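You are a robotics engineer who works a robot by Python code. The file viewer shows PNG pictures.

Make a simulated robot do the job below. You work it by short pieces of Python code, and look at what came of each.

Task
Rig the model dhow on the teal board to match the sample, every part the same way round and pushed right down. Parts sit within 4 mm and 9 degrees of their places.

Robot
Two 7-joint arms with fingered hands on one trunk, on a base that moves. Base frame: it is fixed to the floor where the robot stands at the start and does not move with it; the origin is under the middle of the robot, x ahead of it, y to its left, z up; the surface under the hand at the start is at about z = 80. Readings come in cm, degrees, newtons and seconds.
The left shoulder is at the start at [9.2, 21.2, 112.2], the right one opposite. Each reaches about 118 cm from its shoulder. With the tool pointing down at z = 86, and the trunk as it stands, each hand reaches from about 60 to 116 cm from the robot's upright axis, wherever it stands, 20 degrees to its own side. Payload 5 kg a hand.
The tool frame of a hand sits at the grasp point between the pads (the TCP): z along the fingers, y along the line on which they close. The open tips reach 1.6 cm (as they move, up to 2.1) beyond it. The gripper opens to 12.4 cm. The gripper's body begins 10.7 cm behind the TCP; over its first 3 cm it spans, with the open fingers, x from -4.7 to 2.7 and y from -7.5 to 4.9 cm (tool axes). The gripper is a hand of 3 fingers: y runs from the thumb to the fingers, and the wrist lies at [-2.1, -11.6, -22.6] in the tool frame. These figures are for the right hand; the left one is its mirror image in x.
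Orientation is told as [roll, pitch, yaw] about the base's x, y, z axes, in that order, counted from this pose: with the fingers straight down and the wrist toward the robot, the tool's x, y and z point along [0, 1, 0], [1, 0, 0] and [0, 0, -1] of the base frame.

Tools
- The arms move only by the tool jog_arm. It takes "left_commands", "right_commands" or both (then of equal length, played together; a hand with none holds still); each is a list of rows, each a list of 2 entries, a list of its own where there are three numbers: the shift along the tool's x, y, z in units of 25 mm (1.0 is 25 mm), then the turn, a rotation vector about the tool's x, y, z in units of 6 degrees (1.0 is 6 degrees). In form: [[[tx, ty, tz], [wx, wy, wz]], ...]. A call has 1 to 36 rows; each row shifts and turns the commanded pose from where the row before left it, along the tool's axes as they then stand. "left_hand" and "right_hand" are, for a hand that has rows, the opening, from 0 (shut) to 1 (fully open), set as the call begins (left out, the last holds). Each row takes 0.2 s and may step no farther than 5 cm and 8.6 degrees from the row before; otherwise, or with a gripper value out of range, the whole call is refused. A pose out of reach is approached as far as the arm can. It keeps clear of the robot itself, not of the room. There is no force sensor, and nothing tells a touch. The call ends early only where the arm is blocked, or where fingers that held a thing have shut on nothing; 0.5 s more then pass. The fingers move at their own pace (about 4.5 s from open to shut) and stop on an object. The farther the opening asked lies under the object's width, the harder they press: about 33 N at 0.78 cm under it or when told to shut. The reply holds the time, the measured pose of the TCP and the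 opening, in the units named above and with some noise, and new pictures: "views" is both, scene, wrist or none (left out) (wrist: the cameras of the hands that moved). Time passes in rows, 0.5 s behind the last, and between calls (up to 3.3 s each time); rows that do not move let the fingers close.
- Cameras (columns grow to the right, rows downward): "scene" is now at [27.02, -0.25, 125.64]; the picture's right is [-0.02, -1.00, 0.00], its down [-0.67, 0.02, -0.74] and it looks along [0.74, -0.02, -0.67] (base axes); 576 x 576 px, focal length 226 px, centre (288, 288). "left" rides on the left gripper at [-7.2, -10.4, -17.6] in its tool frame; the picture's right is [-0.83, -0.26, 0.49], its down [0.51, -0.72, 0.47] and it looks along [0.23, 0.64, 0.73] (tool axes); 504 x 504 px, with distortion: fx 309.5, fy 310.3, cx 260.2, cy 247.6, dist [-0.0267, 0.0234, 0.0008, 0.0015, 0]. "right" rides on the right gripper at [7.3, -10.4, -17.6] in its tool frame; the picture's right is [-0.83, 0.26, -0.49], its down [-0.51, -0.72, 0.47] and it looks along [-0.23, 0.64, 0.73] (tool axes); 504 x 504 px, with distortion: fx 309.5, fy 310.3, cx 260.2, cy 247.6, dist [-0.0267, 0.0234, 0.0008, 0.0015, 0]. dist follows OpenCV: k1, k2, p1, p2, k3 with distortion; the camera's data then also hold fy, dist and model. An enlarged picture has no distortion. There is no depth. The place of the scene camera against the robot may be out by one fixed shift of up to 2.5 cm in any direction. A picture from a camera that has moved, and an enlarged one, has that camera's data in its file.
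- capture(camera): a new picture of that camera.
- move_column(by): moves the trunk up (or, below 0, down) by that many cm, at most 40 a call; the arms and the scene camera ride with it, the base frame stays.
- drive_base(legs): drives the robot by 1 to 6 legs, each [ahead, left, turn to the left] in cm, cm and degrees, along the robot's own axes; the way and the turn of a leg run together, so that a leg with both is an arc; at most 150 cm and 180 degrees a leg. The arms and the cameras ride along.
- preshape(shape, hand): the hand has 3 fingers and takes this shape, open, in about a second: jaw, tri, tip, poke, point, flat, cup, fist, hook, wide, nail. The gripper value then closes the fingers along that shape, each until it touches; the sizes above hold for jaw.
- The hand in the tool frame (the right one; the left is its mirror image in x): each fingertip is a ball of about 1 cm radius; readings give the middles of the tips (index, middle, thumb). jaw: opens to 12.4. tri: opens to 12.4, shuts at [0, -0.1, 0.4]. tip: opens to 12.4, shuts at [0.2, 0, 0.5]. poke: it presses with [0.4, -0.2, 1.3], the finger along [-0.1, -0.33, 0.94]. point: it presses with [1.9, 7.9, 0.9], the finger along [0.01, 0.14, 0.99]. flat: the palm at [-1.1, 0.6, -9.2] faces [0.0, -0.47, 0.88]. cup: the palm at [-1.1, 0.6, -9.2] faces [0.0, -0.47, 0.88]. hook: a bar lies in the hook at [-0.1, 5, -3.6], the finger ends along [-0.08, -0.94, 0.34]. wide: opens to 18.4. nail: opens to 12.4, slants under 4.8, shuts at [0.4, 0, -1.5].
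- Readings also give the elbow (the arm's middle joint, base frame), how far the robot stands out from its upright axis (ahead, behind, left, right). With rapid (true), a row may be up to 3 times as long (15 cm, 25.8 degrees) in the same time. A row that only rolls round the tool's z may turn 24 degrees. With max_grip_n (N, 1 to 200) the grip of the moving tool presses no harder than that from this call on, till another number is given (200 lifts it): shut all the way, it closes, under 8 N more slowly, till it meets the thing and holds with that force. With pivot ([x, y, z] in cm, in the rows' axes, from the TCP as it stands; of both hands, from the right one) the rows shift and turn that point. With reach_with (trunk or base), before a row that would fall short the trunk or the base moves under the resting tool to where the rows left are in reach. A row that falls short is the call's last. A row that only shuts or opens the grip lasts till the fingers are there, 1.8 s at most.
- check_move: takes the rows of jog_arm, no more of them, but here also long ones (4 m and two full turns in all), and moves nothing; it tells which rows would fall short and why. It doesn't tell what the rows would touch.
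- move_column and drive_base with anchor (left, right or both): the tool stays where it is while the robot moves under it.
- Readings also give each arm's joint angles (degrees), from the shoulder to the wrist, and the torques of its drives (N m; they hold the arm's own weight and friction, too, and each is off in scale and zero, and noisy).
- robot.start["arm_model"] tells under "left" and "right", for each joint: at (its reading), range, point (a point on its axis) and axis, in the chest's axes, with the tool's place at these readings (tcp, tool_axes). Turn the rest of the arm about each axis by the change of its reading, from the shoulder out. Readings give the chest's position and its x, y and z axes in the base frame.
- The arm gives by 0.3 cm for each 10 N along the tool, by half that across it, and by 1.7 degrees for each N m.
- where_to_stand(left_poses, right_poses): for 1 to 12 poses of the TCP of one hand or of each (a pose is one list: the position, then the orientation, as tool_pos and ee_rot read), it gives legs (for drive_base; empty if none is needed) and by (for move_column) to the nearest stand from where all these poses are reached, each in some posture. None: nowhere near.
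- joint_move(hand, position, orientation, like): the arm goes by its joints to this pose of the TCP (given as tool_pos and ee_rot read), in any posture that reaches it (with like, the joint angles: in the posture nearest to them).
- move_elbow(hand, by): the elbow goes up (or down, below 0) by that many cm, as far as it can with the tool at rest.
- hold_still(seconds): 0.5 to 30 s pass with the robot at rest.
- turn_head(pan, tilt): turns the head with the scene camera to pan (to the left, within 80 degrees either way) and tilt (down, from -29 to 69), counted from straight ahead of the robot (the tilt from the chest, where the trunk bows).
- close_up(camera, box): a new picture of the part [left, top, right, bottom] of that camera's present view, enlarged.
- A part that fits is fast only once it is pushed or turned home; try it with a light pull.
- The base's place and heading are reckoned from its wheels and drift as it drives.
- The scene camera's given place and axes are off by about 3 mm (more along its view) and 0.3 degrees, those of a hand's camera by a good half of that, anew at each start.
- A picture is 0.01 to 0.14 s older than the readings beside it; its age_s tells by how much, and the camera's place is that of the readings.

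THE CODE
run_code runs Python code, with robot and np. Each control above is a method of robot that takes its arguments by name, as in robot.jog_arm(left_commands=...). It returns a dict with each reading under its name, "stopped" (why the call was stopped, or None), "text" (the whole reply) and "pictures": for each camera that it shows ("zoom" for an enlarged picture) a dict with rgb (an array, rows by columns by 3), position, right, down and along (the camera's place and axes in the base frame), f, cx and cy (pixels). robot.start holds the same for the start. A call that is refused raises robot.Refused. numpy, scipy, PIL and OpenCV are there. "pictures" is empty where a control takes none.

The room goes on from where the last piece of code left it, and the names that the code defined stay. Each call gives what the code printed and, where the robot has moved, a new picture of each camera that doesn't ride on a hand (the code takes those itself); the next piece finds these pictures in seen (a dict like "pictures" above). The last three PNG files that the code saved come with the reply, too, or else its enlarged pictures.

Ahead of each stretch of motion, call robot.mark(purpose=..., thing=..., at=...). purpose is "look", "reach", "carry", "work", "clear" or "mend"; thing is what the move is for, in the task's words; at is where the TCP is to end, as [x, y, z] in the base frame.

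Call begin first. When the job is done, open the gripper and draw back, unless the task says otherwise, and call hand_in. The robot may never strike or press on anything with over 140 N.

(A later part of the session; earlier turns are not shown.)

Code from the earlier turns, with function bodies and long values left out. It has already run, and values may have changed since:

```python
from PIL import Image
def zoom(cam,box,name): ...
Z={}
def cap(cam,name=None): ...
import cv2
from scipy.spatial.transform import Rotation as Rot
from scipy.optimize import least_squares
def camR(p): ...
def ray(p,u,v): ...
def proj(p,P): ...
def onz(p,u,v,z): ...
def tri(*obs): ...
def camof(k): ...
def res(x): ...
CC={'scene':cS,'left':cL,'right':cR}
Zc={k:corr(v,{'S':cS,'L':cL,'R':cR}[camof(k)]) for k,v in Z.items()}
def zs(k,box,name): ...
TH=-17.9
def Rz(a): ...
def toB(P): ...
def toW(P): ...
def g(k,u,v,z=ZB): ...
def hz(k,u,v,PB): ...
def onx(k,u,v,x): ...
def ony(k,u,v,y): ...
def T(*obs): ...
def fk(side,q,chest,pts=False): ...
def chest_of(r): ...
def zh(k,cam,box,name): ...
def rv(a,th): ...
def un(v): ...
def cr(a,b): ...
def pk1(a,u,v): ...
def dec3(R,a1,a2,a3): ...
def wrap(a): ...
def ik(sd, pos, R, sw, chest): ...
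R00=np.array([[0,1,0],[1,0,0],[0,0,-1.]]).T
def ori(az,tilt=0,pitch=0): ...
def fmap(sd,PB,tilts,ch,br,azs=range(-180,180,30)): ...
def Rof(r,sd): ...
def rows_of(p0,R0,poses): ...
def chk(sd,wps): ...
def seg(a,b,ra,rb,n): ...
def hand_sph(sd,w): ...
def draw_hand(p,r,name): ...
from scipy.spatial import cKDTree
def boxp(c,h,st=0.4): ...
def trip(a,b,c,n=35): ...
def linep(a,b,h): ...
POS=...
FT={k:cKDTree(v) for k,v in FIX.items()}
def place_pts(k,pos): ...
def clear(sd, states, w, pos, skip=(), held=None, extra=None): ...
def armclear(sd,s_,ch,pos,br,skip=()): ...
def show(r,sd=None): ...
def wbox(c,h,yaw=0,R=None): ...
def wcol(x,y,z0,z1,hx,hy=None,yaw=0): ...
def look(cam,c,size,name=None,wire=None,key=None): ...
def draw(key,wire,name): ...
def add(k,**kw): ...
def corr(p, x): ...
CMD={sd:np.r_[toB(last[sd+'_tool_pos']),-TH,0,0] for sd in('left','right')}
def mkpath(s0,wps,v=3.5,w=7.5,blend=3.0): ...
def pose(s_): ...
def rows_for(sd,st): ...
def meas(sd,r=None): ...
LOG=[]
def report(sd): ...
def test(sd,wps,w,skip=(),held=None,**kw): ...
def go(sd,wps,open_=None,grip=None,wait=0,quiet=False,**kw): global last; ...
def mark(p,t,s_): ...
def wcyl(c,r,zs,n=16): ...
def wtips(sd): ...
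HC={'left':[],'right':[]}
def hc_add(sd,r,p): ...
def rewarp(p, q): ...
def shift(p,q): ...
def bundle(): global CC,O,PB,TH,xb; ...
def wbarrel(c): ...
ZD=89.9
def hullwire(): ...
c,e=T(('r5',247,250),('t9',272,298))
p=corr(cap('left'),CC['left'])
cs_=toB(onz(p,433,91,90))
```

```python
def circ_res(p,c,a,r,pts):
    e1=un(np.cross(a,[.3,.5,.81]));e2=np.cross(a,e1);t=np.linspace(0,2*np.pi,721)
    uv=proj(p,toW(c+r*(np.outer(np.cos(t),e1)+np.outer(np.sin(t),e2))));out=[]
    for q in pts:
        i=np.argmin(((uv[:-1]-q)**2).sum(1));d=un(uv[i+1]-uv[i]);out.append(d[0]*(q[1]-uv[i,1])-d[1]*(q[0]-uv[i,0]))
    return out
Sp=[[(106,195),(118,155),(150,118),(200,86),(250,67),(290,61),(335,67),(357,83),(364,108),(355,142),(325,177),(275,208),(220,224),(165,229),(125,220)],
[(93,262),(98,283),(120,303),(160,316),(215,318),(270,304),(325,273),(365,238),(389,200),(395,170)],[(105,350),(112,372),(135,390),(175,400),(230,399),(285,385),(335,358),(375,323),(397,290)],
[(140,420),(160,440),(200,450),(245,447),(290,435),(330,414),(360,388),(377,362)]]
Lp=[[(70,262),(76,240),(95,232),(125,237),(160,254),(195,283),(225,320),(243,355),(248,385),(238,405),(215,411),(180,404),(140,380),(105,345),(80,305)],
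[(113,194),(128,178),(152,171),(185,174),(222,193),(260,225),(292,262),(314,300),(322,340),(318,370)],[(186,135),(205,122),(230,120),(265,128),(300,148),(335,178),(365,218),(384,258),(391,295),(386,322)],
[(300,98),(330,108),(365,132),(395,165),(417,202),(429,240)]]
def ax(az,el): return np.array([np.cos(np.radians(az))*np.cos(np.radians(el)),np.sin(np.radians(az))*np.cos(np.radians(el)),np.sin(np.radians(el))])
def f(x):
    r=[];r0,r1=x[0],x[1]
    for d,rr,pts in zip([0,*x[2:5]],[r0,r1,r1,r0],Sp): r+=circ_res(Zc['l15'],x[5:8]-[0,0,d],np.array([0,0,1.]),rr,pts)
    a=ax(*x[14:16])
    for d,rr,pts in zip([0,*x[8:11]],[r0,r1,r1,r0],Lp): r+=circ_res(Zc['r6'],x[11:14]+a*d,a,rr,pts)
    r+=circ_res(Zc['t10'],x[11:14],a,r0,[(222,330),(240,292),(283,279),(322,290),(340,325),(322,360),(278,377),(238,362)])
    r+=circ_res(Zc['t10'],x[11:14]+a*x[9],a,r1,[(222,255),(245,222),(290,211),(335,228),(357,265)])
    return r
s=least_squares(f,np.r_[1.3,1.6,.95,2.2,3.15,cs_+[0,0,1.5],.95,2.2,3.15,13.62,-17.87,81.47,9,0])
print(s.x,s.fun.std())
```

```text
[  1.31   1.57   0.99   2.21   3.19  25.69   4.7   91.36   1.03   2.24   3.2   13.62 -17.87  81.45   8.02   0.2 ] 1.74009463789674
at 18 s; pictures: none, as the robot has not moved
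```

```python
mark('mend','barrel',[15.2,-17.65,81.9])
last=robot.preshape(shape='tip',hand='left');report('left')
look('scene',CMD['left'][:3]+[0,0,4],22,'z1',wtips('left'));cap('left','z2');
print('table z',T(('S0',219,214),('L0',279,170)),T(('a',403,153),('l1',63,82)))
```

```text
left t 18.5 stop None cmd [ 3.14 25.56 98.39  8.48  0.4   0.1 ] err [0. 0. 0. 0. 0. 0.] w 11.19
   tips [[-0.15, 6.84, 0.47], [1.37, -0.77, -5.26], [-0.05, -6.72, 0.41]] elbow [-47.  22.  99.] chest [4.6, -13.36, 113.28]
   q [101.7, 32.6, -32.0, 71.5, 47.0, -85.7, 6.2] tq [44.23, 7.5, 12.16, 9.89, -0.11, 1.11, -0.24]
table z (array([37.91, 46.99, 80.35]), [0.44, 0.44]) (array([ 9.74, 40.81, 81.89]), [0.03, 0.03])
at 19 s; pictures: scene, z1.png, z2.png
```

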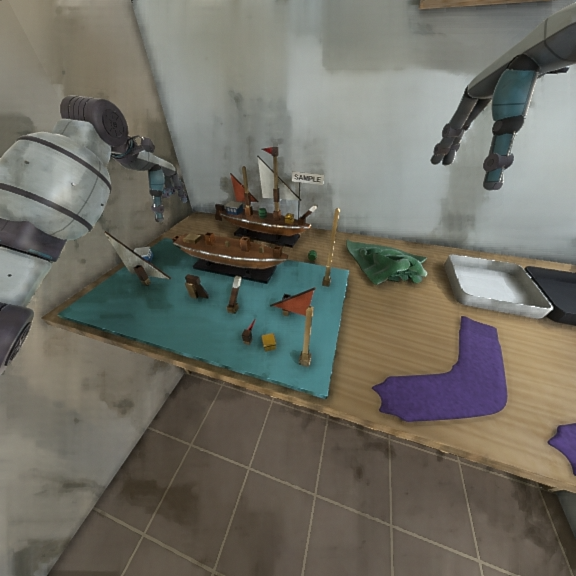

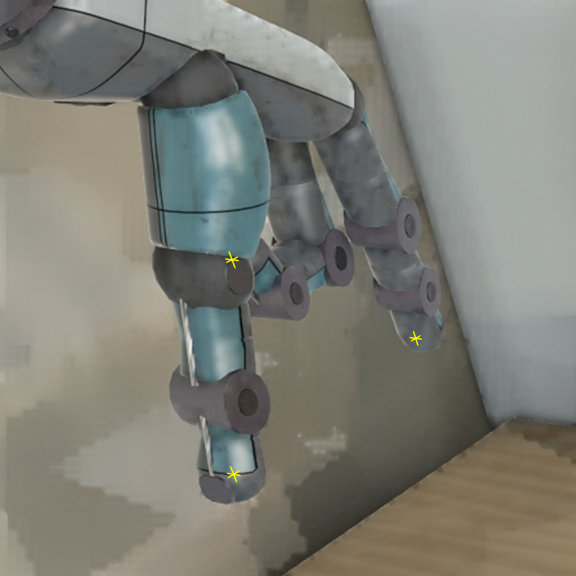

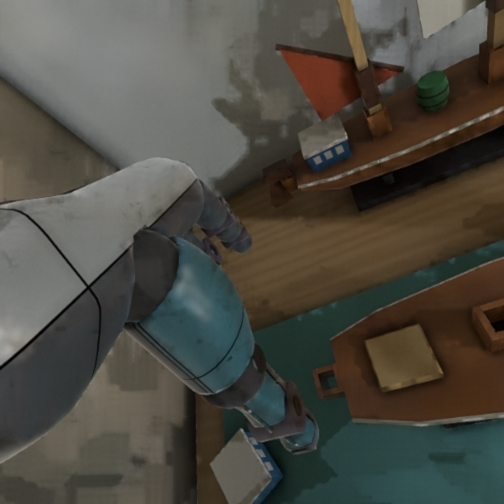

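```python
SHAPE={'left':'tip','right':'jaw'}
def hand_sph(sd,w):
    S=[];tip=SHAPE[sd]=='tip'
    for x in((0.2,) if tip else(0.85,-1.6)):
        xb_=1.3 if x>0 else -1.6;pip=((x+xb_)/2,3.6+w*0.2,-3.9-w*0.04)
        S+=seg((x,w/2+1,.5),pip,1.0,1.3,6)+seg(pip,(xb_,3.6,-8.5),1.3,1.5,4)
    if tip: S+=seg((-1.4,-.8,-5.26),(-1.5,1.2,-4),1,1.2,3)+seg((-1.5,1.2,-4),(-1.6,3.5,-4.5),1.2,1.3,3)+seg((-1.6,3.5,-4.5),(-1.6,3.6,-8.5),1.3,1.5,4)
    mid=(0.3,-3.0-w*0.15,-5.4);ip=(0.1,-w/2-2.2+w*.07,-1.7)
    S+=seg((0,-w/2-1.1,.35),ip,1.1,1.5,3)+seg(ip,mid,1.5,1.5,4)+seg(mid,(0.8,-3.2,-11.5),1.7,2.0,5)
    for dx in(-1.7,0,1.7): S+=seg((-0.5+dx,2.8,-9.3),(-1.7+dx*.5,-6.2,-16.2),1.7,2.3,6)
    S+=[[-2.1,-8.3,-18.2,3.6],[-2.1,-11.6,-22.6,5],[7.3,-10.9,-18.2,2.6],[3.5,-10,-19,2]]
    S=np.array(S,float)
    if sd=='left':S[:,0]*=-1
    return S
def swivel(sd):
    ch=chest_of(last);p,R=fk(sd,last[sd+'_joint angles'],ch);R=Rot.from_matrix(R).as_matrix()
    return min(range(-90,91),key=lambda sw:np.linalg.norm(ik(sd,p,R,sw,ch)[0][2]-last[sd+'_elbow']))
FA=np.array([(0,6),(.1,5.5),(.2,5),(.3,5),(.4,6),(.48,6.8),(.55,7.1),(.62,6.9),(.7,6.3),(.78,5.2),(.85,4.3),(.93,4.3)])
def armpath(sd,st,skip=(),sw=None,br=None,pos=None):
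    ch=chest_of(last);sw=swivel(sd) if sw is None else sw;br=int(last[sd+'_joint angles'][5]<0) if br is None else br;pos=pos or POS
    tr=dict(FT);tr.update({k:cKDTree(place_pts(k,pos)) for k in pos if k not in skip});out={};sws=[]
    for s_ in st:
        s_=np.r_[s_,np.zeros(6-len(s_))]
        for d in sorted(range(-100,101,4),key=abs):
            o=ik(sd,*pose(s_),sw+d,ch)
            if o and o[br][1]>2: sw+=d;break
        else: return 'NO IK at',s_
        o=o[br];E,W=toB(o[2]),toB(o[3]);A=E+np.outer(FA[:,0],W-E);sws.append(sw)
        for k,t in tr.items(): out[k]=min(out.get(k,99),float((t.query(A)[0]-FA[:,1]).min()))
    return 'swivel',(sws[0],min(sws),max(sws),sws[-1]),o[0].round(0),E.round(0),{k:round(v,1) for k,v in out.items() if v<6}
def test(sd,wps,w,skip=(),held=None,**kw):
    st=mkpath(CMD[sd],wps,**kw)
    print(len(st),'rows;',robot.check_move(**{sd+'_commands':rows_for(sd,st if len(st)<=36 else st[::-1][::2][::-1])})['text'].split('\n')[0],clear(sd,st,w,POS,skip,held),'\n   arm',armpath(sd,st,skip))
POS['barrel']=([15.2,-17.65,80],0)
print(swivel('left'))
for t in(0,15,22):
    s0=np.array([15.1,-17.65,81.9,-82,t,0]);print(t,clear('left',[s0],5,POS,['barrel']),armpath('left',[s0]))
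    for az in(0,20,35,50,70,90):
        s1=np.array([0,6,91.7,az,t-90,0]);print('    ',az,clear('left',[s1],4,POS,['barrel']),armpath('left',[s1]),armpath('left',[s1],sw=-10)[-1])
test('left',[[10,-5,103,-45,10],[14,-17.7,96,-82,22],[14.3,-17.75,87,-82,22]],6,['barrel'],blend=6)
```

```text
-48
0 {'table': -0.7, 'sample': -0.4} ('NO IK at', array([ 15.1 , -17.65,  81.9 , -82.  ,   0.  ,   0.  ]))
     0 {'table': 2.9, 'hull': -1.8, 'white': -2.7} ('swivel', (-48, -48, -48, -48), array([ 78.,  31., -26.,  68., 125., -63.,  12.]), array([-55.,  19.,  84.]), {'table': -1.8, 'white': -3.6}) {'table': 2.5, 'white': -3.5}
     20 {'table': 2.9, 'hull': -1.7, 'white': -1.6} ('swivel', (-48, -48, -48, -48), array([ 67.,  34., -21.,  86., 110., -38.,  27.]), array([-62.,  19.,  80.]), {'table': -2.6, 'white': 2.3}) {'table': 1.9, 'white': 2.3}
     35 {'table': 2.9, 'hull': -1.3, 'rudder': 2.2, 'white': 1.9} ('swivel', (-48, -48, -48, -48), array([ 61.,  34., -20.,  97.,  79., -24.,  55.]), array([-65.,  18.,  78.]), {'table': -1.9}) {'table': 3.2}
     50 {'table': 2.9, 'hull': -1.2, 'rudder': -1.0} ('swivel', (-48, -48, -48, -48), array([ 58.,  34., -23., 105.,  21., -22., 110.]), array([-67.,  17.,  76.]), {'table': -1.3}) {'table': 4.0}
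     70 {'table': 2.9, 'hull': -1.1, 'rudder': -1.6} ('swivel', (-48, -48, -48, -48), array([ 59.,  31., -30., 111., -22., -43., 146.]), array([-65.,  16.,  75.]), {'table': -1.5}) {'table': 4.2}
     90 {'table': 2.9, 'hull': -1.0, 'rudder': 1.0, 'bowsprit': 0.2, 'flag': 1.7} ('swivel', (-48, -48, -48, -48), array([ 64.,  27., -40., 109., -39., -69., 156.]), array([-60.,  13.,  75.]), {'table': -3.1, 'bowsprit': 4.1, 'flag': 2.6}) {'table': 4.2, 'bowsprit': 4.4, 'flag': 4.3}
15 {'table': -0.7, 'hull': 2.9, 'sample': 1.9} ('swivel', (-48, -48, -48, -48), array([103.,   2., -45.,  48.,  73., -77., -74.]), array([-33.,   1.,  97.]), {'hull': 3.1, 'bowsprit': 4.2})
     0 {'hull': -0.9, 'white': -2.4} ('swivel', (-48, -48, -48, -48), array([ 80.,  33., -26.,  72., 111., -65.,  15.]), array([-54.,  20.,  86.]), {'table': 2.0, 'white': -2.7}) {'white': -2.4}
     20 {'hull': -1.1, 'white': 1.6} ('swivel', (-48, -48, -48, -48), array([ 70.,  35., -21.,  90.,  90., -46.,  38.]), array([-61.,  21.,  82.]), {'table': 1.2, 'white': 4.2}) {'white': 4.5}
     35 {'hull': -1.2} ('swivel', (-48, -48, -48, -48), array([ 64.,  36., -20., 100.,  62., -38.,  65.]), array([-64.,  20.,  79.]), {'table': 1.8}) {}
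     50 {'hull': -1.1, 'rudder': 2.6} ('swivel', (-48, -48, -48, -48), array([ 62.,  35., -22., 108.,  28., -40.,  97.]), array([-65.,  19.,  78.]), {'table': 2.3}) {}
     70 {'hull': -1.0, 'rudder': 2.1} ('swivel', (-48, -48, -48, -48), array([ 63.,  32., -30., 113.,  -5., -57., 126.]), array([-63.,  17.,  77.]), {'table': 1.7}) {}
     90 {'hull': -0.4, 'rudder': 2.8, 'bowsprit': 3.5} ('swivel', (-48, -48, -48, -48), array([ 68.,  27., -39., 112., -24., -79., 139.]), array([-58.,  14.,  77.]), {'table': -0.1}) {}
22 {'table': -0.8, 'hull': 1.2, 'sample': 2.5} ('swivel', (-48, -48, -48, -48), array([ 99.,   5., -45.,  57.,  70., -73., -74.]), array([-35.,   3.,  94.]), {'hull': 2.8, 'bowsprit': 2.6})
     0 {'hull': -0.9, 'white': -0.3} ('swivel', (-48, -48, -48, -48), array([ 82.,  33., -26.,  74., 105., -66.,  16.]), array([-54.,  21.,  87.]), {'table': 3.7, 'white': -0.4}) {'white': -0.0}
     20 {'hull': -1.1, 'white': 3.6} ('swivel', (-48, -48, -48, -48), array([ 72.,  36., -22.,  91.,  83., -50.,  41.]), array([-60.,  21.,  83.]), {'table': 2.8, 'white': 5.4}) {'white': 5.8}
     35 {'hull': -1.1} ('swivel', (-48, -48, -48, -48), array([ 67.,  36., -21., 101.,  57., -45.,  67.]), array([-62.,  20.,  80.]), {'table': 3.4}) {}
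     50 {'hull': -1.0} ('swivel', (-48, -48, -48, -48), array([ 64.,  35., -23., 109.,  29., -48.,  94.]), array([-63.,  19.,  79.]), {'table': 3.5}) {}
     70 {'hull': -0.8, 'rudder': 3.8} ('swivel', (-48, -48, -48, -48), array([ 66.,  32., -30., 114.,   0., -64., 119.]), array([-61.,  17.,  78.]), {'table': 2.9}) {}
     90 {'hull': -0.4} ('swivel', (-48, -48, -48, -48), array([ 71.,  26., -39., 112., -18., -85., 133.]), array([-56.,  14.,  78.]), {'table': 1.1}) {}
19 rows; every row is in reach {'table': 3.8, 'sample': 3.3} 
   arm ('swivel', (-48, -48, -48, -48), array([101.,   6., -44.,  60.,  71., -76., -70.]), array([-35.,   3.,  96.]), {'bowsprit': 5.9})
at 21 s; pictures: scene
```

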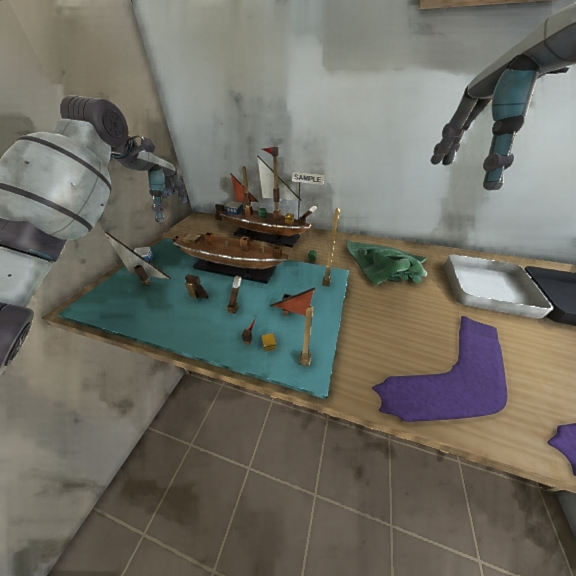

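```python
def unwrap(p,top,a,e1=None):
    a=un(a);e1=un(np.cross(a,[.0,1,.01])) if e1 is None else un(e1-a*(a@e1));e2=np.cross(a,e1)
    th=np.radians(np.arange(0,360,.4));d=np.linspace(0,3.2,220);r=np.interp(d,[0,1,1.6,2.2,3.2],[1.31,1.52,1.55,1.52,1.31])
    N=np.outer(np.cos(th),e1)+np.outer(np.sin(th),e2);P=top+d[:,None,None]*a+r[:,None,None]*N[None]
    uv=proj(p,toW(P.reshape(-1,3))).reshape(len(d),len(th),2).astype(np.float32)-.5
    im=cv2.remap(np.ascontiguousarray(p['rgb']),uv[...,0],uv[...,1],cv2.INTER_LINEAR)[...,1].astype(float)
    vis=(N@un(toB(p['position'])-top))>.08;lo,hi=np.percentile(im[:,vis],[3,99]);return (np.clip((im-lo)/(hi-lo),0,1)*255*vis).astype(np.uint8)
U=[]
for k,(u,v) in(('l5',(216,205)),('l8',(306,80)),('h4',(230,232)),('t4',(326,384))):
    U.append(unwrap(Zc[k],g(k,u,v,84.95),[0,0,-1],np.array([1.,1,0])))
Image.fromarray(np.vstack(U)).save('z1.png')
Image.fromarray(np.vstack([unwrap(Zc[k],np.array([13.62,-17.87,81.45]),ax(8,0),np.array([0,0,-1.])) for k in('r6','t10')])).save('z2.png')
X,e=tri((Zc['l11'],334,328),(Zc['t6'],293,321));r_=LOG[3][2];print(Rof(r_,'left').T@(X-r_['left_tool_pos']),e,r_['clock'])
X,e=tri((Zc['l9'],266,366),(Zc['t4'],224,235));r_=LOG[0][2];print(Rof(r_,'left').T@(X-r_['left_tool_pos']),e,r_['clock'])
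```

```text
[-1.5  -3.14 -2.14] [0.03, 0.03] 10.7
[-1.45 -4.76 -2.28] [0.03, 0.03] 5.7
at 21 s; pictures: z1.png, z2.png
```

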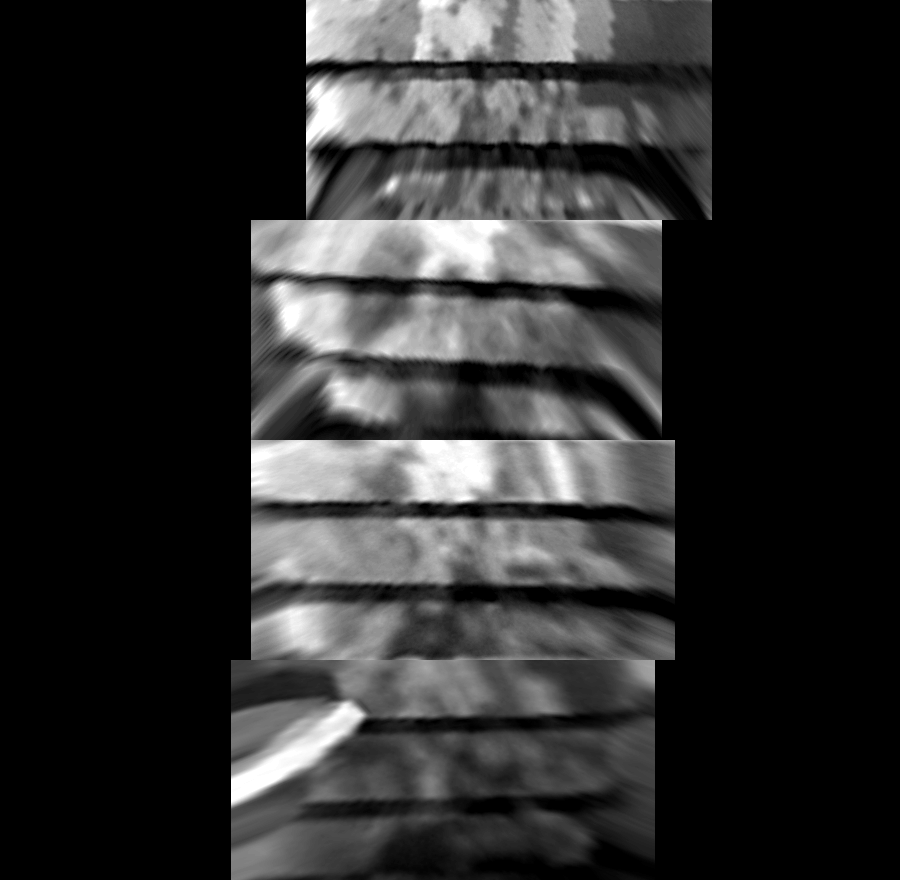

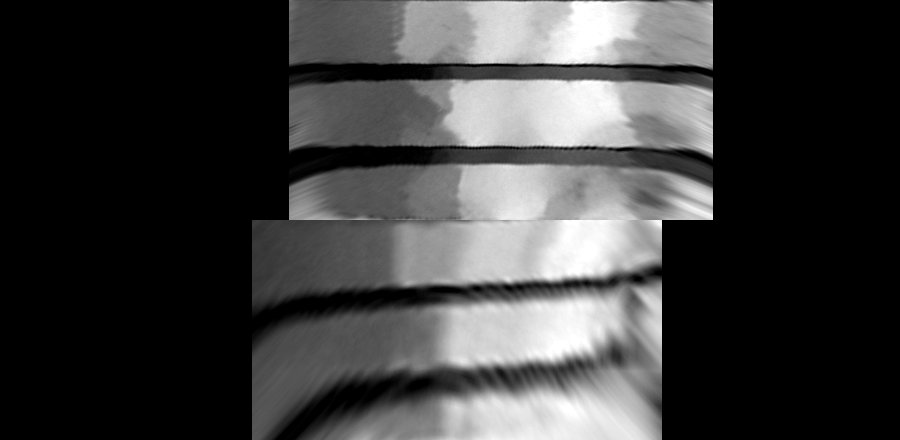

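```python
last=robot.move_elbow(hand='left',by=13);report('left');print(swivel('left'))
wp=[[10,-5,103,-45,10],[14,-17.7,96,-82,22],[14.5,-17.75,86.5,-82,22]]
test('left',wp,6,['barrel'],blend=6)
go('left',wp,open_=5.5,blend=6);print(swivel('left'))
def wbar(top,a):
    a=un(a);e1=un(np.cross(a,[.3,.5,.81]));e2=np.cross(a,e1);out=[]
    for d,r in((0,1.31),(1,1.57),(2.22,1.57),(3.2,1.31)):
        V=[top+a*d+r*(e1*np.cos(t)+e2*np.sin(t)) for t in np.linspace(0,2*np.pi,25)];out+=list(zip(V[:-1],V[1:]))
    return out
w=wbar(np.array([13.62,-17.87,81.45]),ax(8,0))+wtips('left')
look('left',[15.2,-17.65,82.5],9,'z1',w,'l16');look('scene',[15,-17.65,84],14,'z2',w,'t11');look('right',[15,-17.65,84],14,'z3',w,'r7');
```

```text
left t 24.7 stop None cmd [ 3.14 25.56 98.39  8.48  0.4   0.1 ] err [-0.03  0.02  0.02  0.1   0.2   0.  ] w 11.1
   tips [[-0.13, 7.1, 0.36], [1.27, -0.53, -5.62], [-0.02, -7.17, 0.21]] elbow [-52.  28. 112.] chest [4.58, -13.37, 113.21]
   q [123.4, 44.7, -76.8, 71.4, 74.1, -66.3, 17.4] tq [41.88, 0.94, 17.15, 2.55, -0.27, 1.1, -0.23]
-11
19 rows; every row is in reach {'table': 3.3, 'sample': 3.1} 
   arm ('swivel', (-11, -11, -11, -11), array([117.,  14., -80.,  59., 102., -57., -69.]), array([-35.,   9., 106.]), {})
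left t 29.3 stop None cmd [ 14.5  -17.75  86.5  -82.    22.     0.  ] err [-0.06  0.04  0.21  0.18  0.    0.2 ] w 5.31
   tips [[0.02, 3.73, 0.54], [1.27, -0.53, -5.62], [0.05, -3.8, 0.42]] elbow [-35.   9. 104.] chest [4.46, -13.29, 113.46]
   q [112.7, 12.5, -71.4, 59.1, 94.4, -61.5, -68.4] tq [47.43, 0.18, 14.9, 6.1, 0.71, 0.92, -0.17]
-20
at 29 s; pictures: scene, z1.png, z2.png, z3.png
```

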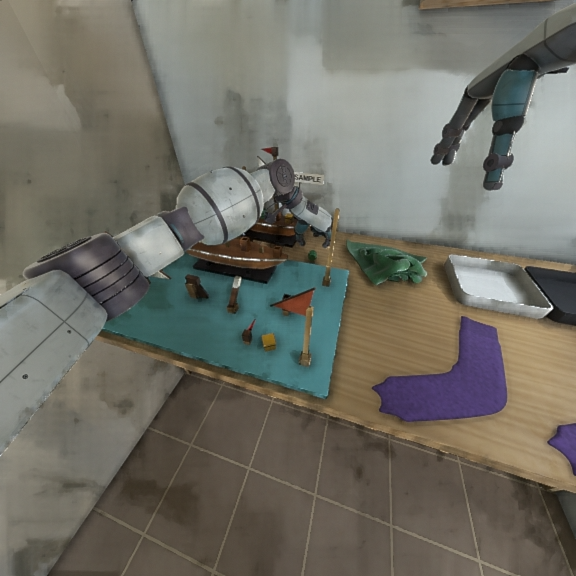

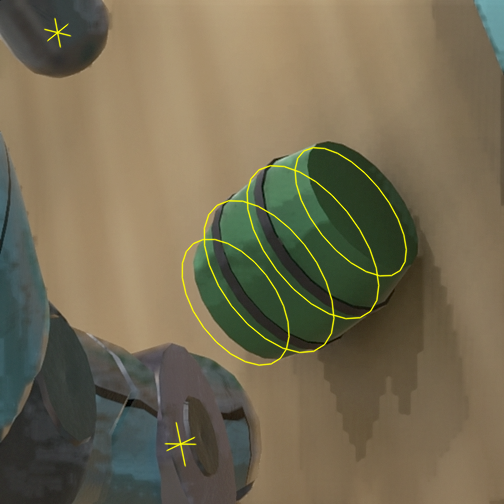

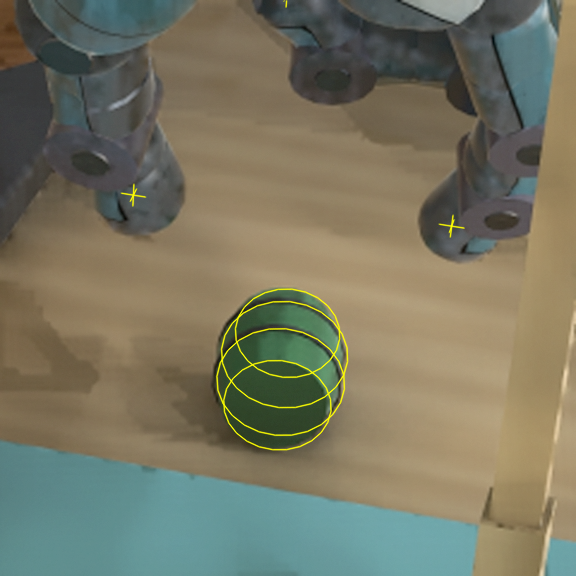

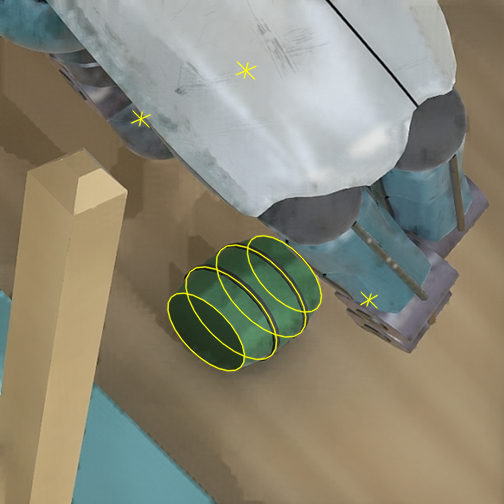

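```python
go('left',[[14.95,-17.68,83.5,-82,22],[14.97,-17.68,81.75,-82,22]],open_=4.4,v=2,blend=1)
w=wbar(np.array([13.62,-17.87,81.45]),ax(8,0))+wtips('left')
look('left',[15.2,-17.65,81.5],8,'z1',w,'l16');look('scene',[15,-17.65,82],11,'z2',w,'t11');look('right',[15,-17.65,82],11,'z3',w,'r7');
print(toB(np.array(last['left_fingertips'])@Rof(last,'left').T+last['left_tool_pos']))
```

```text
left t 31.3 stop None cmd [ 14.97 -17.68  81.75 -82.    22.     0.  ] err [-0.   -0.05 -0.02  0.18  0.    0.2 ] w 4.5
   tips [[-0.11, 3.11, 0.53], [1.27, -0.53, -5.62], [0.0, -3.36, 0.33]] elbow [-35.   7. 101.] chest [4.46, -13.29, 113.46]
   q [109.4, 11.2, -71.0, 56.3, 93.1, -59.6, -71.5] tq [48.69, -1.68, 14.28, 6.64, 0.74, 0.75, -0.13]
[[ 15.51 -20.8   81.19]
 [ 13.98 -17.36  87.42]
 [ 14.61 -14.39  81.44]]
at 31 s; pictures: scene, z1.png, z2.png, z3.png
```

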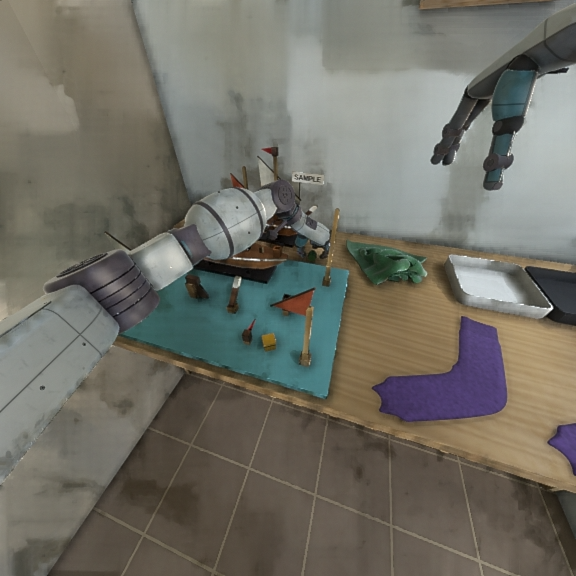

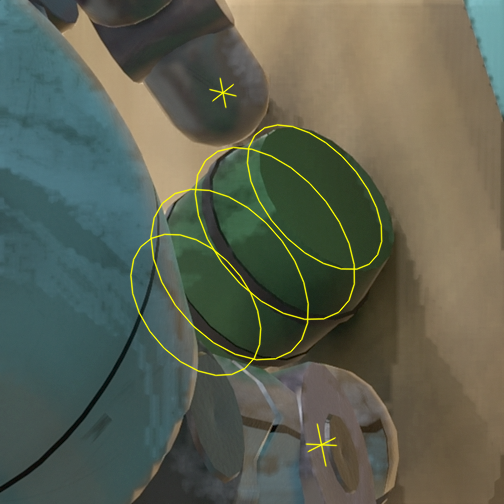

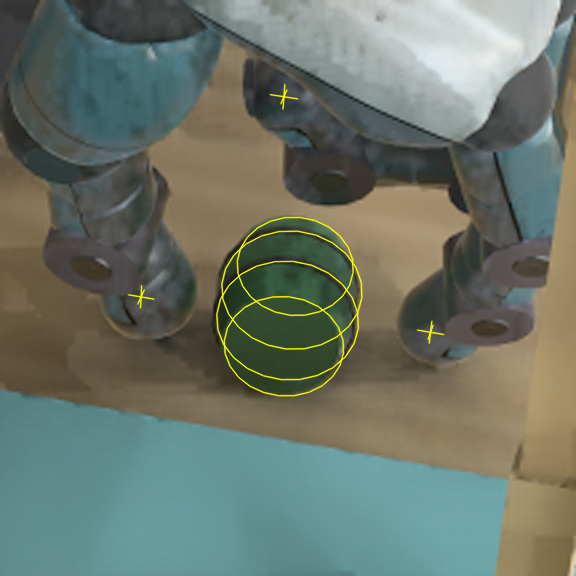

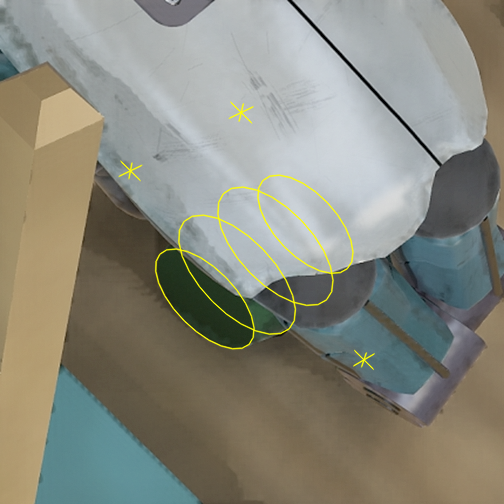

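```python
go('left',[],open_=0,grip=10,wait=2)
look('left',[15.2,-17.65,81.5],8,'z1',wtips('left'),'l17')
go('left',[CMD['left']+[0,0,1.5,0,0,0]],v=1.5)
look('left',[15.2,-17.65,83],8,'z2',wtips('left'),'l18');look('scene',[15,-17.65,83.5],10,'z3',wtips('left'),'t12');
```

```text
left t 33.4 stop None cmd [ 14.97 -17.68  81.75 -82.    22.     0.  ] err [-0.01 -0.06  0.02  0.18  0.    0.2 ] w 2.75
   tips [[-0.2, 2.23, 0.47], [1.33, -0.53, -6.49], [0.04, -2.3, 0.26]] elbow [-35.   7. 101.] chest [4.46, -13.29, 113.46]
   q [109.4, 11.2, -71.0, 56.4, 93.1, -59.6, -71.4] tq [48.23, -1.69, 13.73, 6.57, 0.78, 0.79, -0.17]
left t 34.5 stop None cmd [ 14.97 -17.68  83.25 -82.    22.     0.  ] err [ 0.07  0.   -0.09  0.18  0.    0.2 ] w 2.75
   tips [[-0.2, 2.23, 0.47], [1.2, -0.31, -6.74], [0.04, -2.3, 0.26]] elbow [-35.   8. 102.] chest [4.48, -13.28, 113.46]
   q [110.7, 11.5, -71.7, 56.9, 94.0, -59.9, -70.7] tq [48.83, -1.5, 14.62, 5.37, 0.74, 0.63, -0.2]
at 35 s; pictures: scene, z1.png, z2.png, z3.png
```

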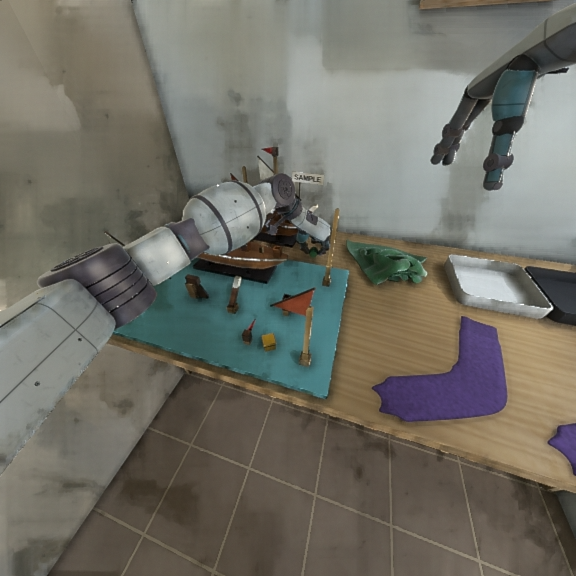

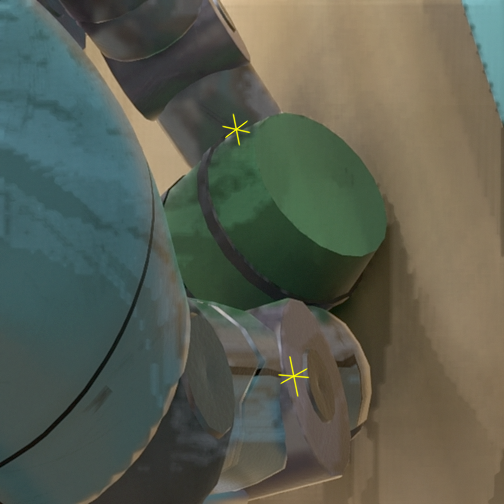

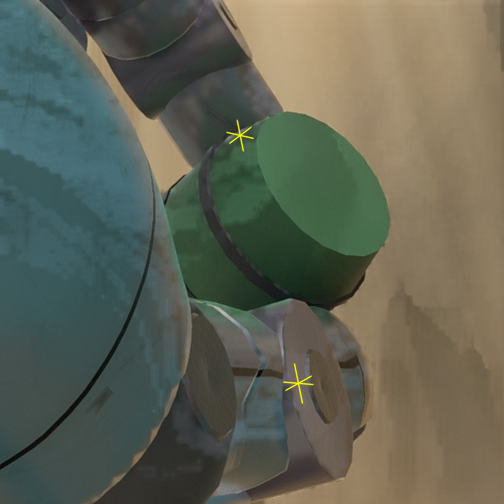

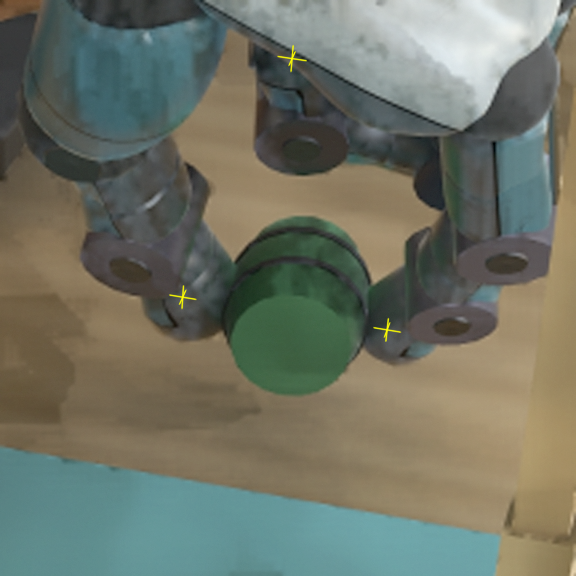

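```python
CT={'left':(np.array([-7.28,-10.43,-17.68]),Rot.from_matrix([h[1] for h in HC['left']]).mean().as_matrix()),'right':(np.array([7.12,-10.47,-17.64]),Rot.from_matrix([h[1] for h in HC['right']]).mean().as_matrix())}
def toolcam(sd,k):
    # tool pose in the board frame, as the hand camera's data give it
    p=Z[k];R=camR(p).T@CT[sd][1].T;return toB(p['position']-R@CT[sd][0]),Rz(-TH)@R
def RB(s_): return Rz(-TH)@ori(*s_[3:])
def st_of(p,R,az0):
    e=Rot.from_matrix(R@R00.T).as_euler('xyz',degrees=True);return np.r_[p,az0+wrap(e[2]-az0),e[0],e[1]]
def fitbar(views,top0,a0):
    a0=un(a0);e1=un(np.cross(a0,[.3,.5,.81]));e2=np.cross(a0,e1)
    def f(x):
        a=un(a0+x[3]*e1+x[4]*e2);r=[]
        for i,(k,L) in enumerate(views):
            off=x[5+3*(i-1):8+3*(i-1)] if i else np.zeros(3)
            for d,rr,pts in zip((0,1,2.22,3.2),(1.31,1.57,1.57,1.31),L): r+=circ_res(Zc[k],x[:3]+off+a*d,a,rr,pts)
        return np.r_[np.array(r)/1.5,x[5:]/.12]
    s=least_squares(f,np.r_[top0,0,0,np.zeros(3*(len(views)-1))],diff_step=1e-5);print('rms',s.fun.std(),s.x[5:])
    return s.x[:3],un(a0+s.x[3]*e1+s.x[4]*e2)
top,a=fitbar([('l18',[[(258,135),(266,117),(287,111),(320,120),(352,143),(377,175),(389,210),(386,240),(365,255),(335,253),(300,233),(273,200),(259,165)],[(212,152),(205,175),(211,210),(230,245),(258,277),(282,295),(345,301),(362,283)],[(176,183),(165,200)]]),
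('t12',[[(229,340),(240,310),(265,298),(295,295),(328,305),(351,328),(354,352),(340,380),(310,393),(280,394),(250,381),(233,360)],[(240,283),(265,266),(298,260),(335,269),(360,292)],[(250,247),(275,233),(303,229),(335,237),(360,258)],[(275,221),(303,216),(335,224)]])],[13.6,-17.9,83],ax(8,0))
tp,tR=toolcam('left','l18');print(top,a,top+1.6*a,st_of(tp,tR,-82))
bc=tR.T@(top+1.6*a-tp);ba=tR.T@a;print('in tool',bc,ba)
def upright(ba,az0,tilt0):
    s=least_squares(lambda x:(RB([0,0,0,az0,x[0],x[1]])@ba)[:2],[tilt0,0]);return np.r_[az0,s.x]
o=upright(ba,92,-68);s1=np.r_[np.array([0,6,ZD+1.6])-RB(np.r_[0,0,0,o])@bc,o];print(s1)
print(clear('left',[s1],2.6,POS,['barrel']),armpath('left',[s1],sw=-30))
draw('l18',wbar(top,a),'z1')
```

```text
rms 0.9252223551729523 [ 0.09 -0.07  0.15]
[ 13.45 -18.04  82.88] [ 0.99  0.12 -0.01] [ 15.04 -17.85  82.86] [ 15.07 -17.7   83.35 -81.91  21.89   0.16]
in tool [-0.23  0.15  0.43] [0.92 0.02 0.38]
[ -0.48   5.83  91.46  92.   -67.42   1.31]
{'hull': 0.1, 'rudder': 3.8} ('swivel', (-30, -30, -30, -30), array([ 83.,  36., -57., 112.,  -9., -91., 149.]), array([-54.,  21.,  87.]), {'table': 4.8})
at 35 s; pictures: z1.png
```

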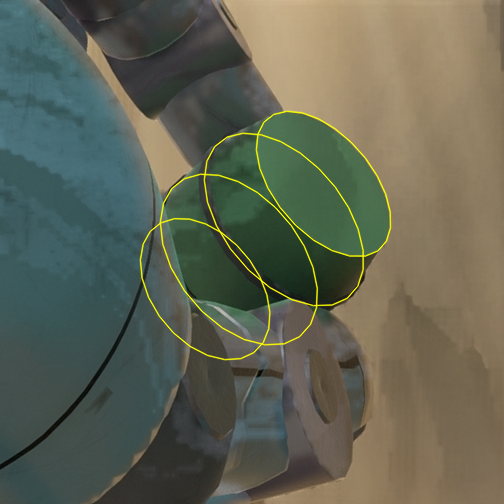

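```python
wp=[[13.5,-17,92,-80,20],[8,-8,102,-20,-8],np.r_[s1[:2],101,s1[3:]],np.r_[s1[:2],94.1,s1[3:]]]
heldp=np.array([e[0] for e in wbar(bc-1.6*ba,ba)])
test('left',wp,2.6,['barrel'],held=heldp,blend=5,w=8)
st=mkpath(CMD['left'],wp,blend=5,w=8);print(armpath('left',st,sw=-42))
```

```text
Traceback (most recent call last):
  File "code42", line 4, in <module>
    test('left',wp,2.6,['barrel'],held=heldp,blend=5,w=8)
    ~~~~^^^^^^^^^^^^^^^^^^^^^^^^^^^^^^^^^^^^^^^^^^^^^^^^^
TypeError: test() got multiple values for argument 'w'
at 35 s; pictures: none, as the robot has not moved
```

```python
test('left',wp,2.6,['barrel'],held=heldp,blend=5)
st=mkpath(CMD['left'],wp,blend=5);print(armpath('left',st,sw=-42))
```

```text
32 rows; every row is in reach {'table': 1.2, 'held-table': 0.7, 'hull': 0.7, 'held-hull': 1.0, 'sample': 2.7, 'held-sample': 2.5} 
   arm ('swivel', (-19, -19, -19, -19), array([ 95.,  40., -69., 113.,  -1., -94., 158.]), array([-53.,  25.,  94.]), {})
('swivel', (-42, -42, -42, -42), array([ 77.,  29., -44., 113., -14., -91., 138.]), array([-54.,  17.,  82.]), {'table': 3.8, 'hull': 4.8, 'bowsprit': 5.2})
at 35 s; pictures: scene
```

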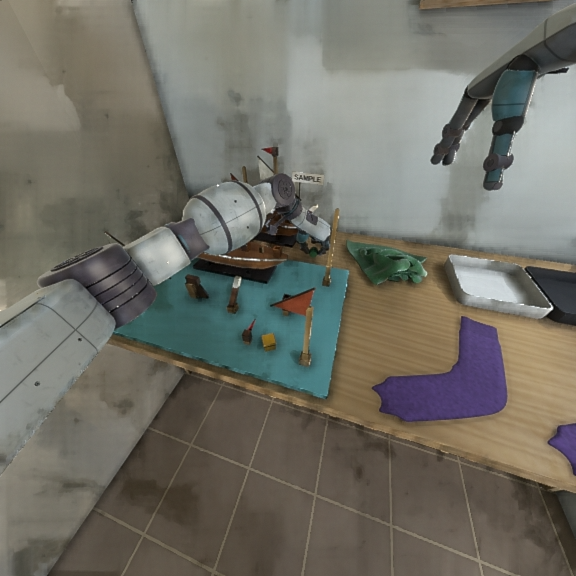

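```python
mark('carry','barrel',s1)
go('left',wp,blend=5);print(swivel('left'))
look('left',[0,6,92.5],13,key='l19');tp,tR=toolcam('left','l19');print(st_of(tp,tR,92)-CMD['left'])
w=wbar(tp+tR@(bc-1.6*ba),tR@ba)+hullwire();print(tp+tR@bc,tR@ba)
draw('l19',w,'z1');look('scene',[0,6,93],14,'z2',w,'t13');look('right',[0,6,93],14,'z3',w,'r8');
```

```text
left t 41.4 stop None cmd [ -0.48   5.83  94.1   92.   -67.42   1.31] err [-0.1   0.04  0.03 -0.22 -0.08  0.09] w 2.49
   tips [[-0.2, 2.23, 0.47], [1.28, -0.25, -7.0], [-0.12, -2.25, 0.31]] elbow [-53.  24.  92.] chest [4.47, -13.28, 113.44]
   q [91.2, 38.4, -63.4, 113.5, -3.5, -93.2, 153.8] tq [34.84, 6.86, 15.91, 6.76, -1.86, 0.22, -0.34]
-23
[ 0.13 -0.13  0.04 -0.23 -0.03  0.04]
[ 0.13  5.87 94.18] [ 0. -0. -1.]
at 41 s; pictures: scene, z1.png, z2.png, z3.png
```

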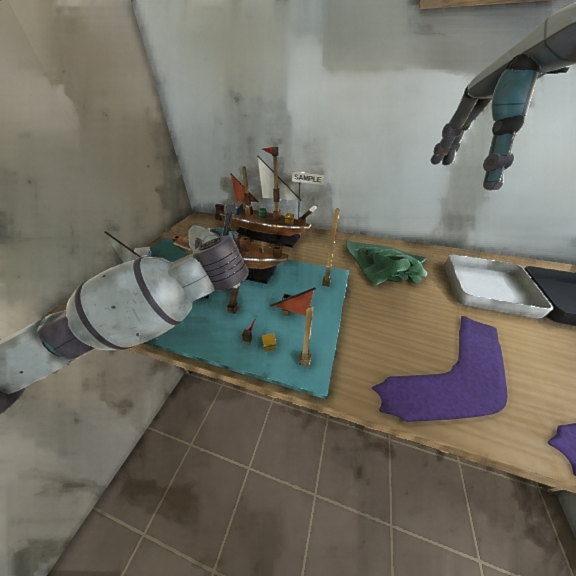

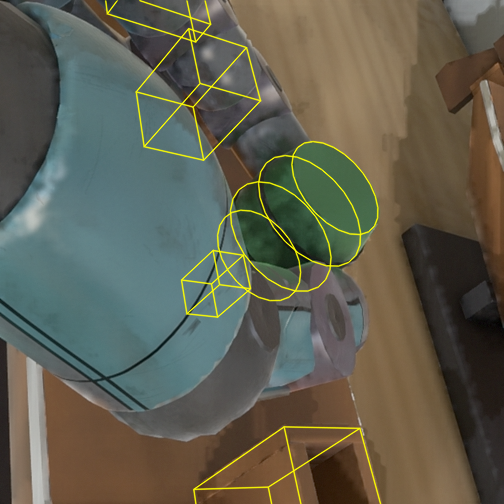

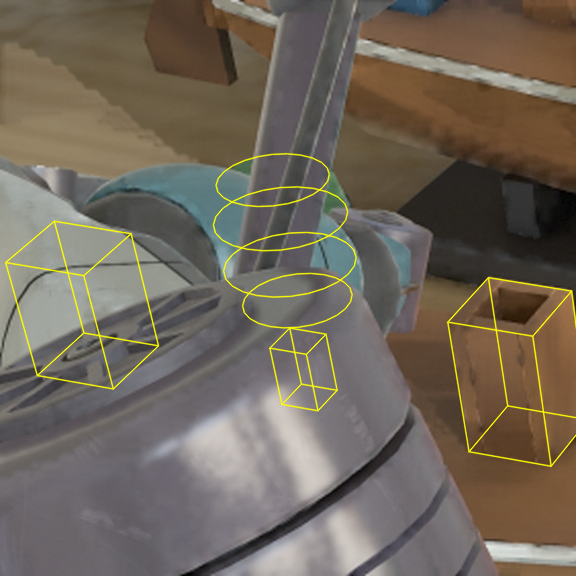

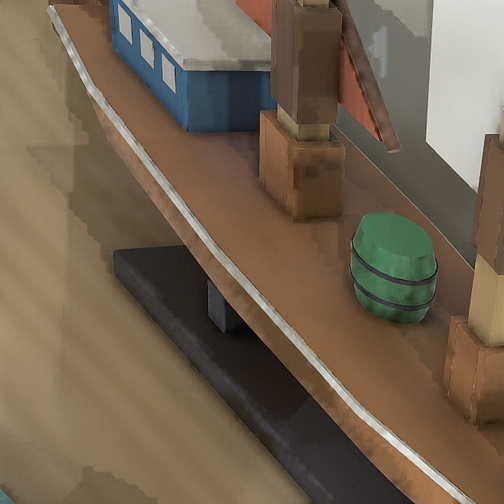

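```python
look('left',[0,0,91.8],6.5,'z1',hullwire(),'l20');draw('l20',None,'z2');look('left',[0,6,94.5],5.5,'z3',wbar(tp+tR@(bc-1.6*ba),tR@ba),'l21');
```

```text
at 41 s; pictures: z1.png, z2.png, z3.png
```

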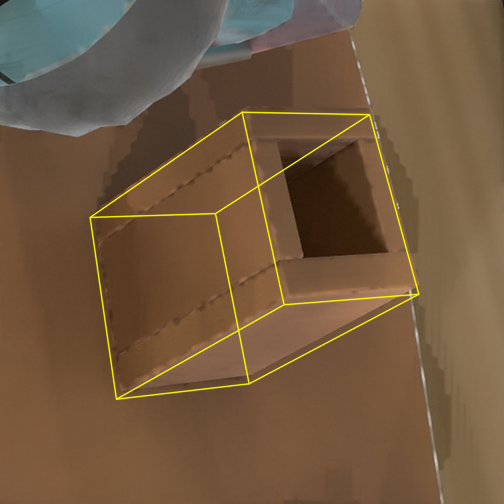

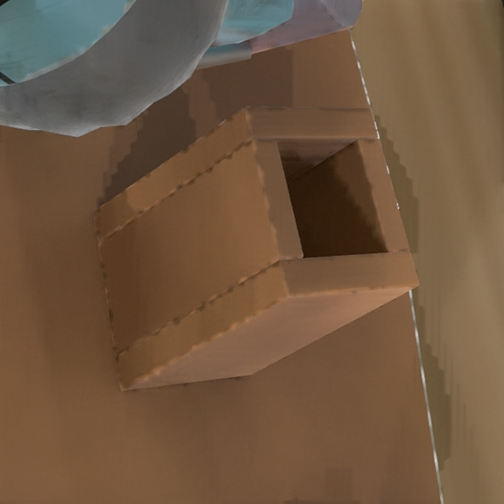

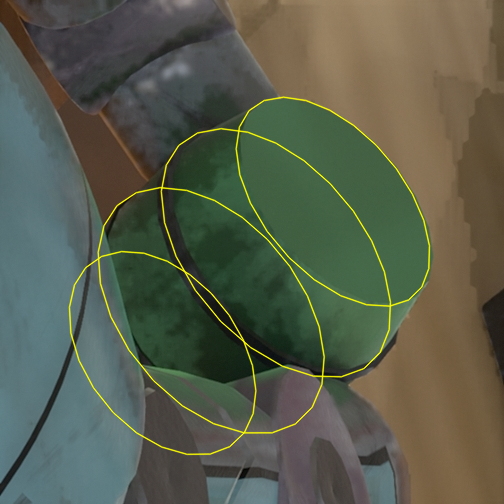

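```python
def force(sd,r1,r0):
    q=np.array(r1[sd+'_joint angles']);ch=chest_of(r1);p0=fk(sd,q,ch)[0]
    J=np.array([(fk(sd,q+np.eye(7)[i]*.1,ch)[0]-p0)/np.radians(.1)/100 for i in range(7)])
    dt=np.array(r1[sd+'_joint torques'])-r0[sd+'_joint torques'];sg=np.array([1,.8,.6,.6,.08,.08,.06])
    return -(np.linalg.lstsq(J/sg[:,None],dt/sg,rcond=None)[0]@Rz(TH)).round(1)
ref=last
s_=CMD['left']+[-.08,.19,0,0,0,0]
mark('carry','barrel',np.r_[s_[:2],91.46])
go('left',[s_+[0,0,-.4,0,0,0],s_+[0,0,-1.28,0,0,0]],v=.6,blend=.2);print('F',force('left',last,ref))
look('left',[0,6,93.2],5.5,key='l21');tp,tR=toolcam('left','l21');print(tp+tR@bc);draw('l21',wbar(tp+tR@(bc-1.6*ba),tR@ba),'z1')
look('left',[0,3,92.5],13,'z2',hullwire(),'l22');
```

```text
left t 42.9 stop None cmd [ -0.56   6.02  92.82  92.   -67.42   1.31] err [ 0.06 -0.04  0.13 -0.22 -0.08  0.09] w 2.28
   tips [[-0.2, 2.23, 0.47], [1.17, -0.34, -6.88], [-0.14, -2.3, 0.38]] elbow [-53.  24.  91.] chest [4.46, -13.29, 113.45]
   q [89.2, 38.2, -62.2, 113.2, -5.0, -92.3, 153.3] tq [33.55, 6.27, 14.44, 6.7, -1.47, 0.08, -0.47]
F [1.1 0.6 1.5]
[-0.07  6.09 92.94]
at 43 s; pictures: scene, z1.png, z2.png
```

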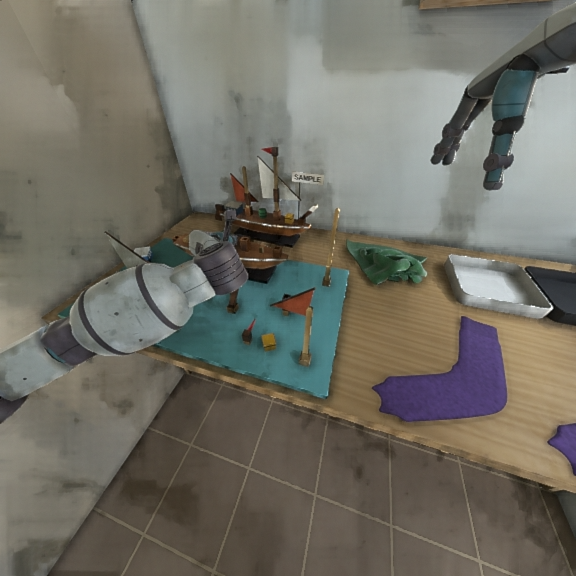

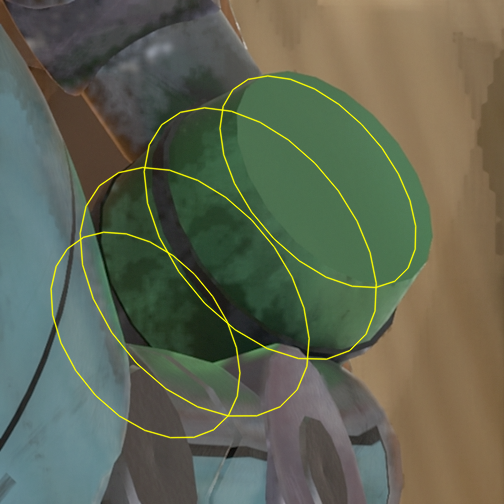

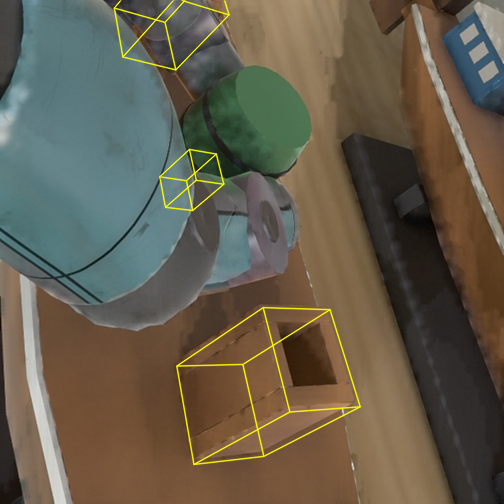

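```python
mark('work','barrel',CMD['left']-[0,0,.4,0,0,0])
go('left',[CMD['left']-[0,0,.4,0,0,0]],v=.5);print('F',force('left',last,ref))
look('left',[0,6,93.2],5.5,key='l23');tp,tR=toolcam('left','l23');print(tp+tR@bc);draw('l23',wbar(np.array([0,6,ZD+1.8+3.2]),[0,0,-1]),'z1')
look('left',[0,0,91.8],6.5,'z2',hullwire(),'l24');look('scene',[0,3.5,93],10,'z3',hullwire()+wbar(np.array([0,6,ZD+1.8+3.2]),[0,0,-1]),'t13');
```

```text
left t 44.0 stop None cmd [ -0.56   6.02  92.42  92.   -67.42   1.31] err [-0.03 -0.09  0.2  -0.12 -0.18 -0.01] w 2.37
   tips [[-0.23, 2.09, 0.52], [1.22, -0.33, -6.99], [-0.13, -2.17, 0.23]] elbow [-54.  23.  90.] chest [4.41, -13.29, 113.45]
   q [88.8, 38.2, -62.3, 113.0, -5.4, -92.0, 153.5] tq [30.94, 7.41, 13.27, 6.18, -0.8, -0.06, -0.55]
F [0.7 0.5 4.3]
[-0.    6.1  92.86]
at 44 s; pictures: scene, z1.png, z2.png, z3.png
```

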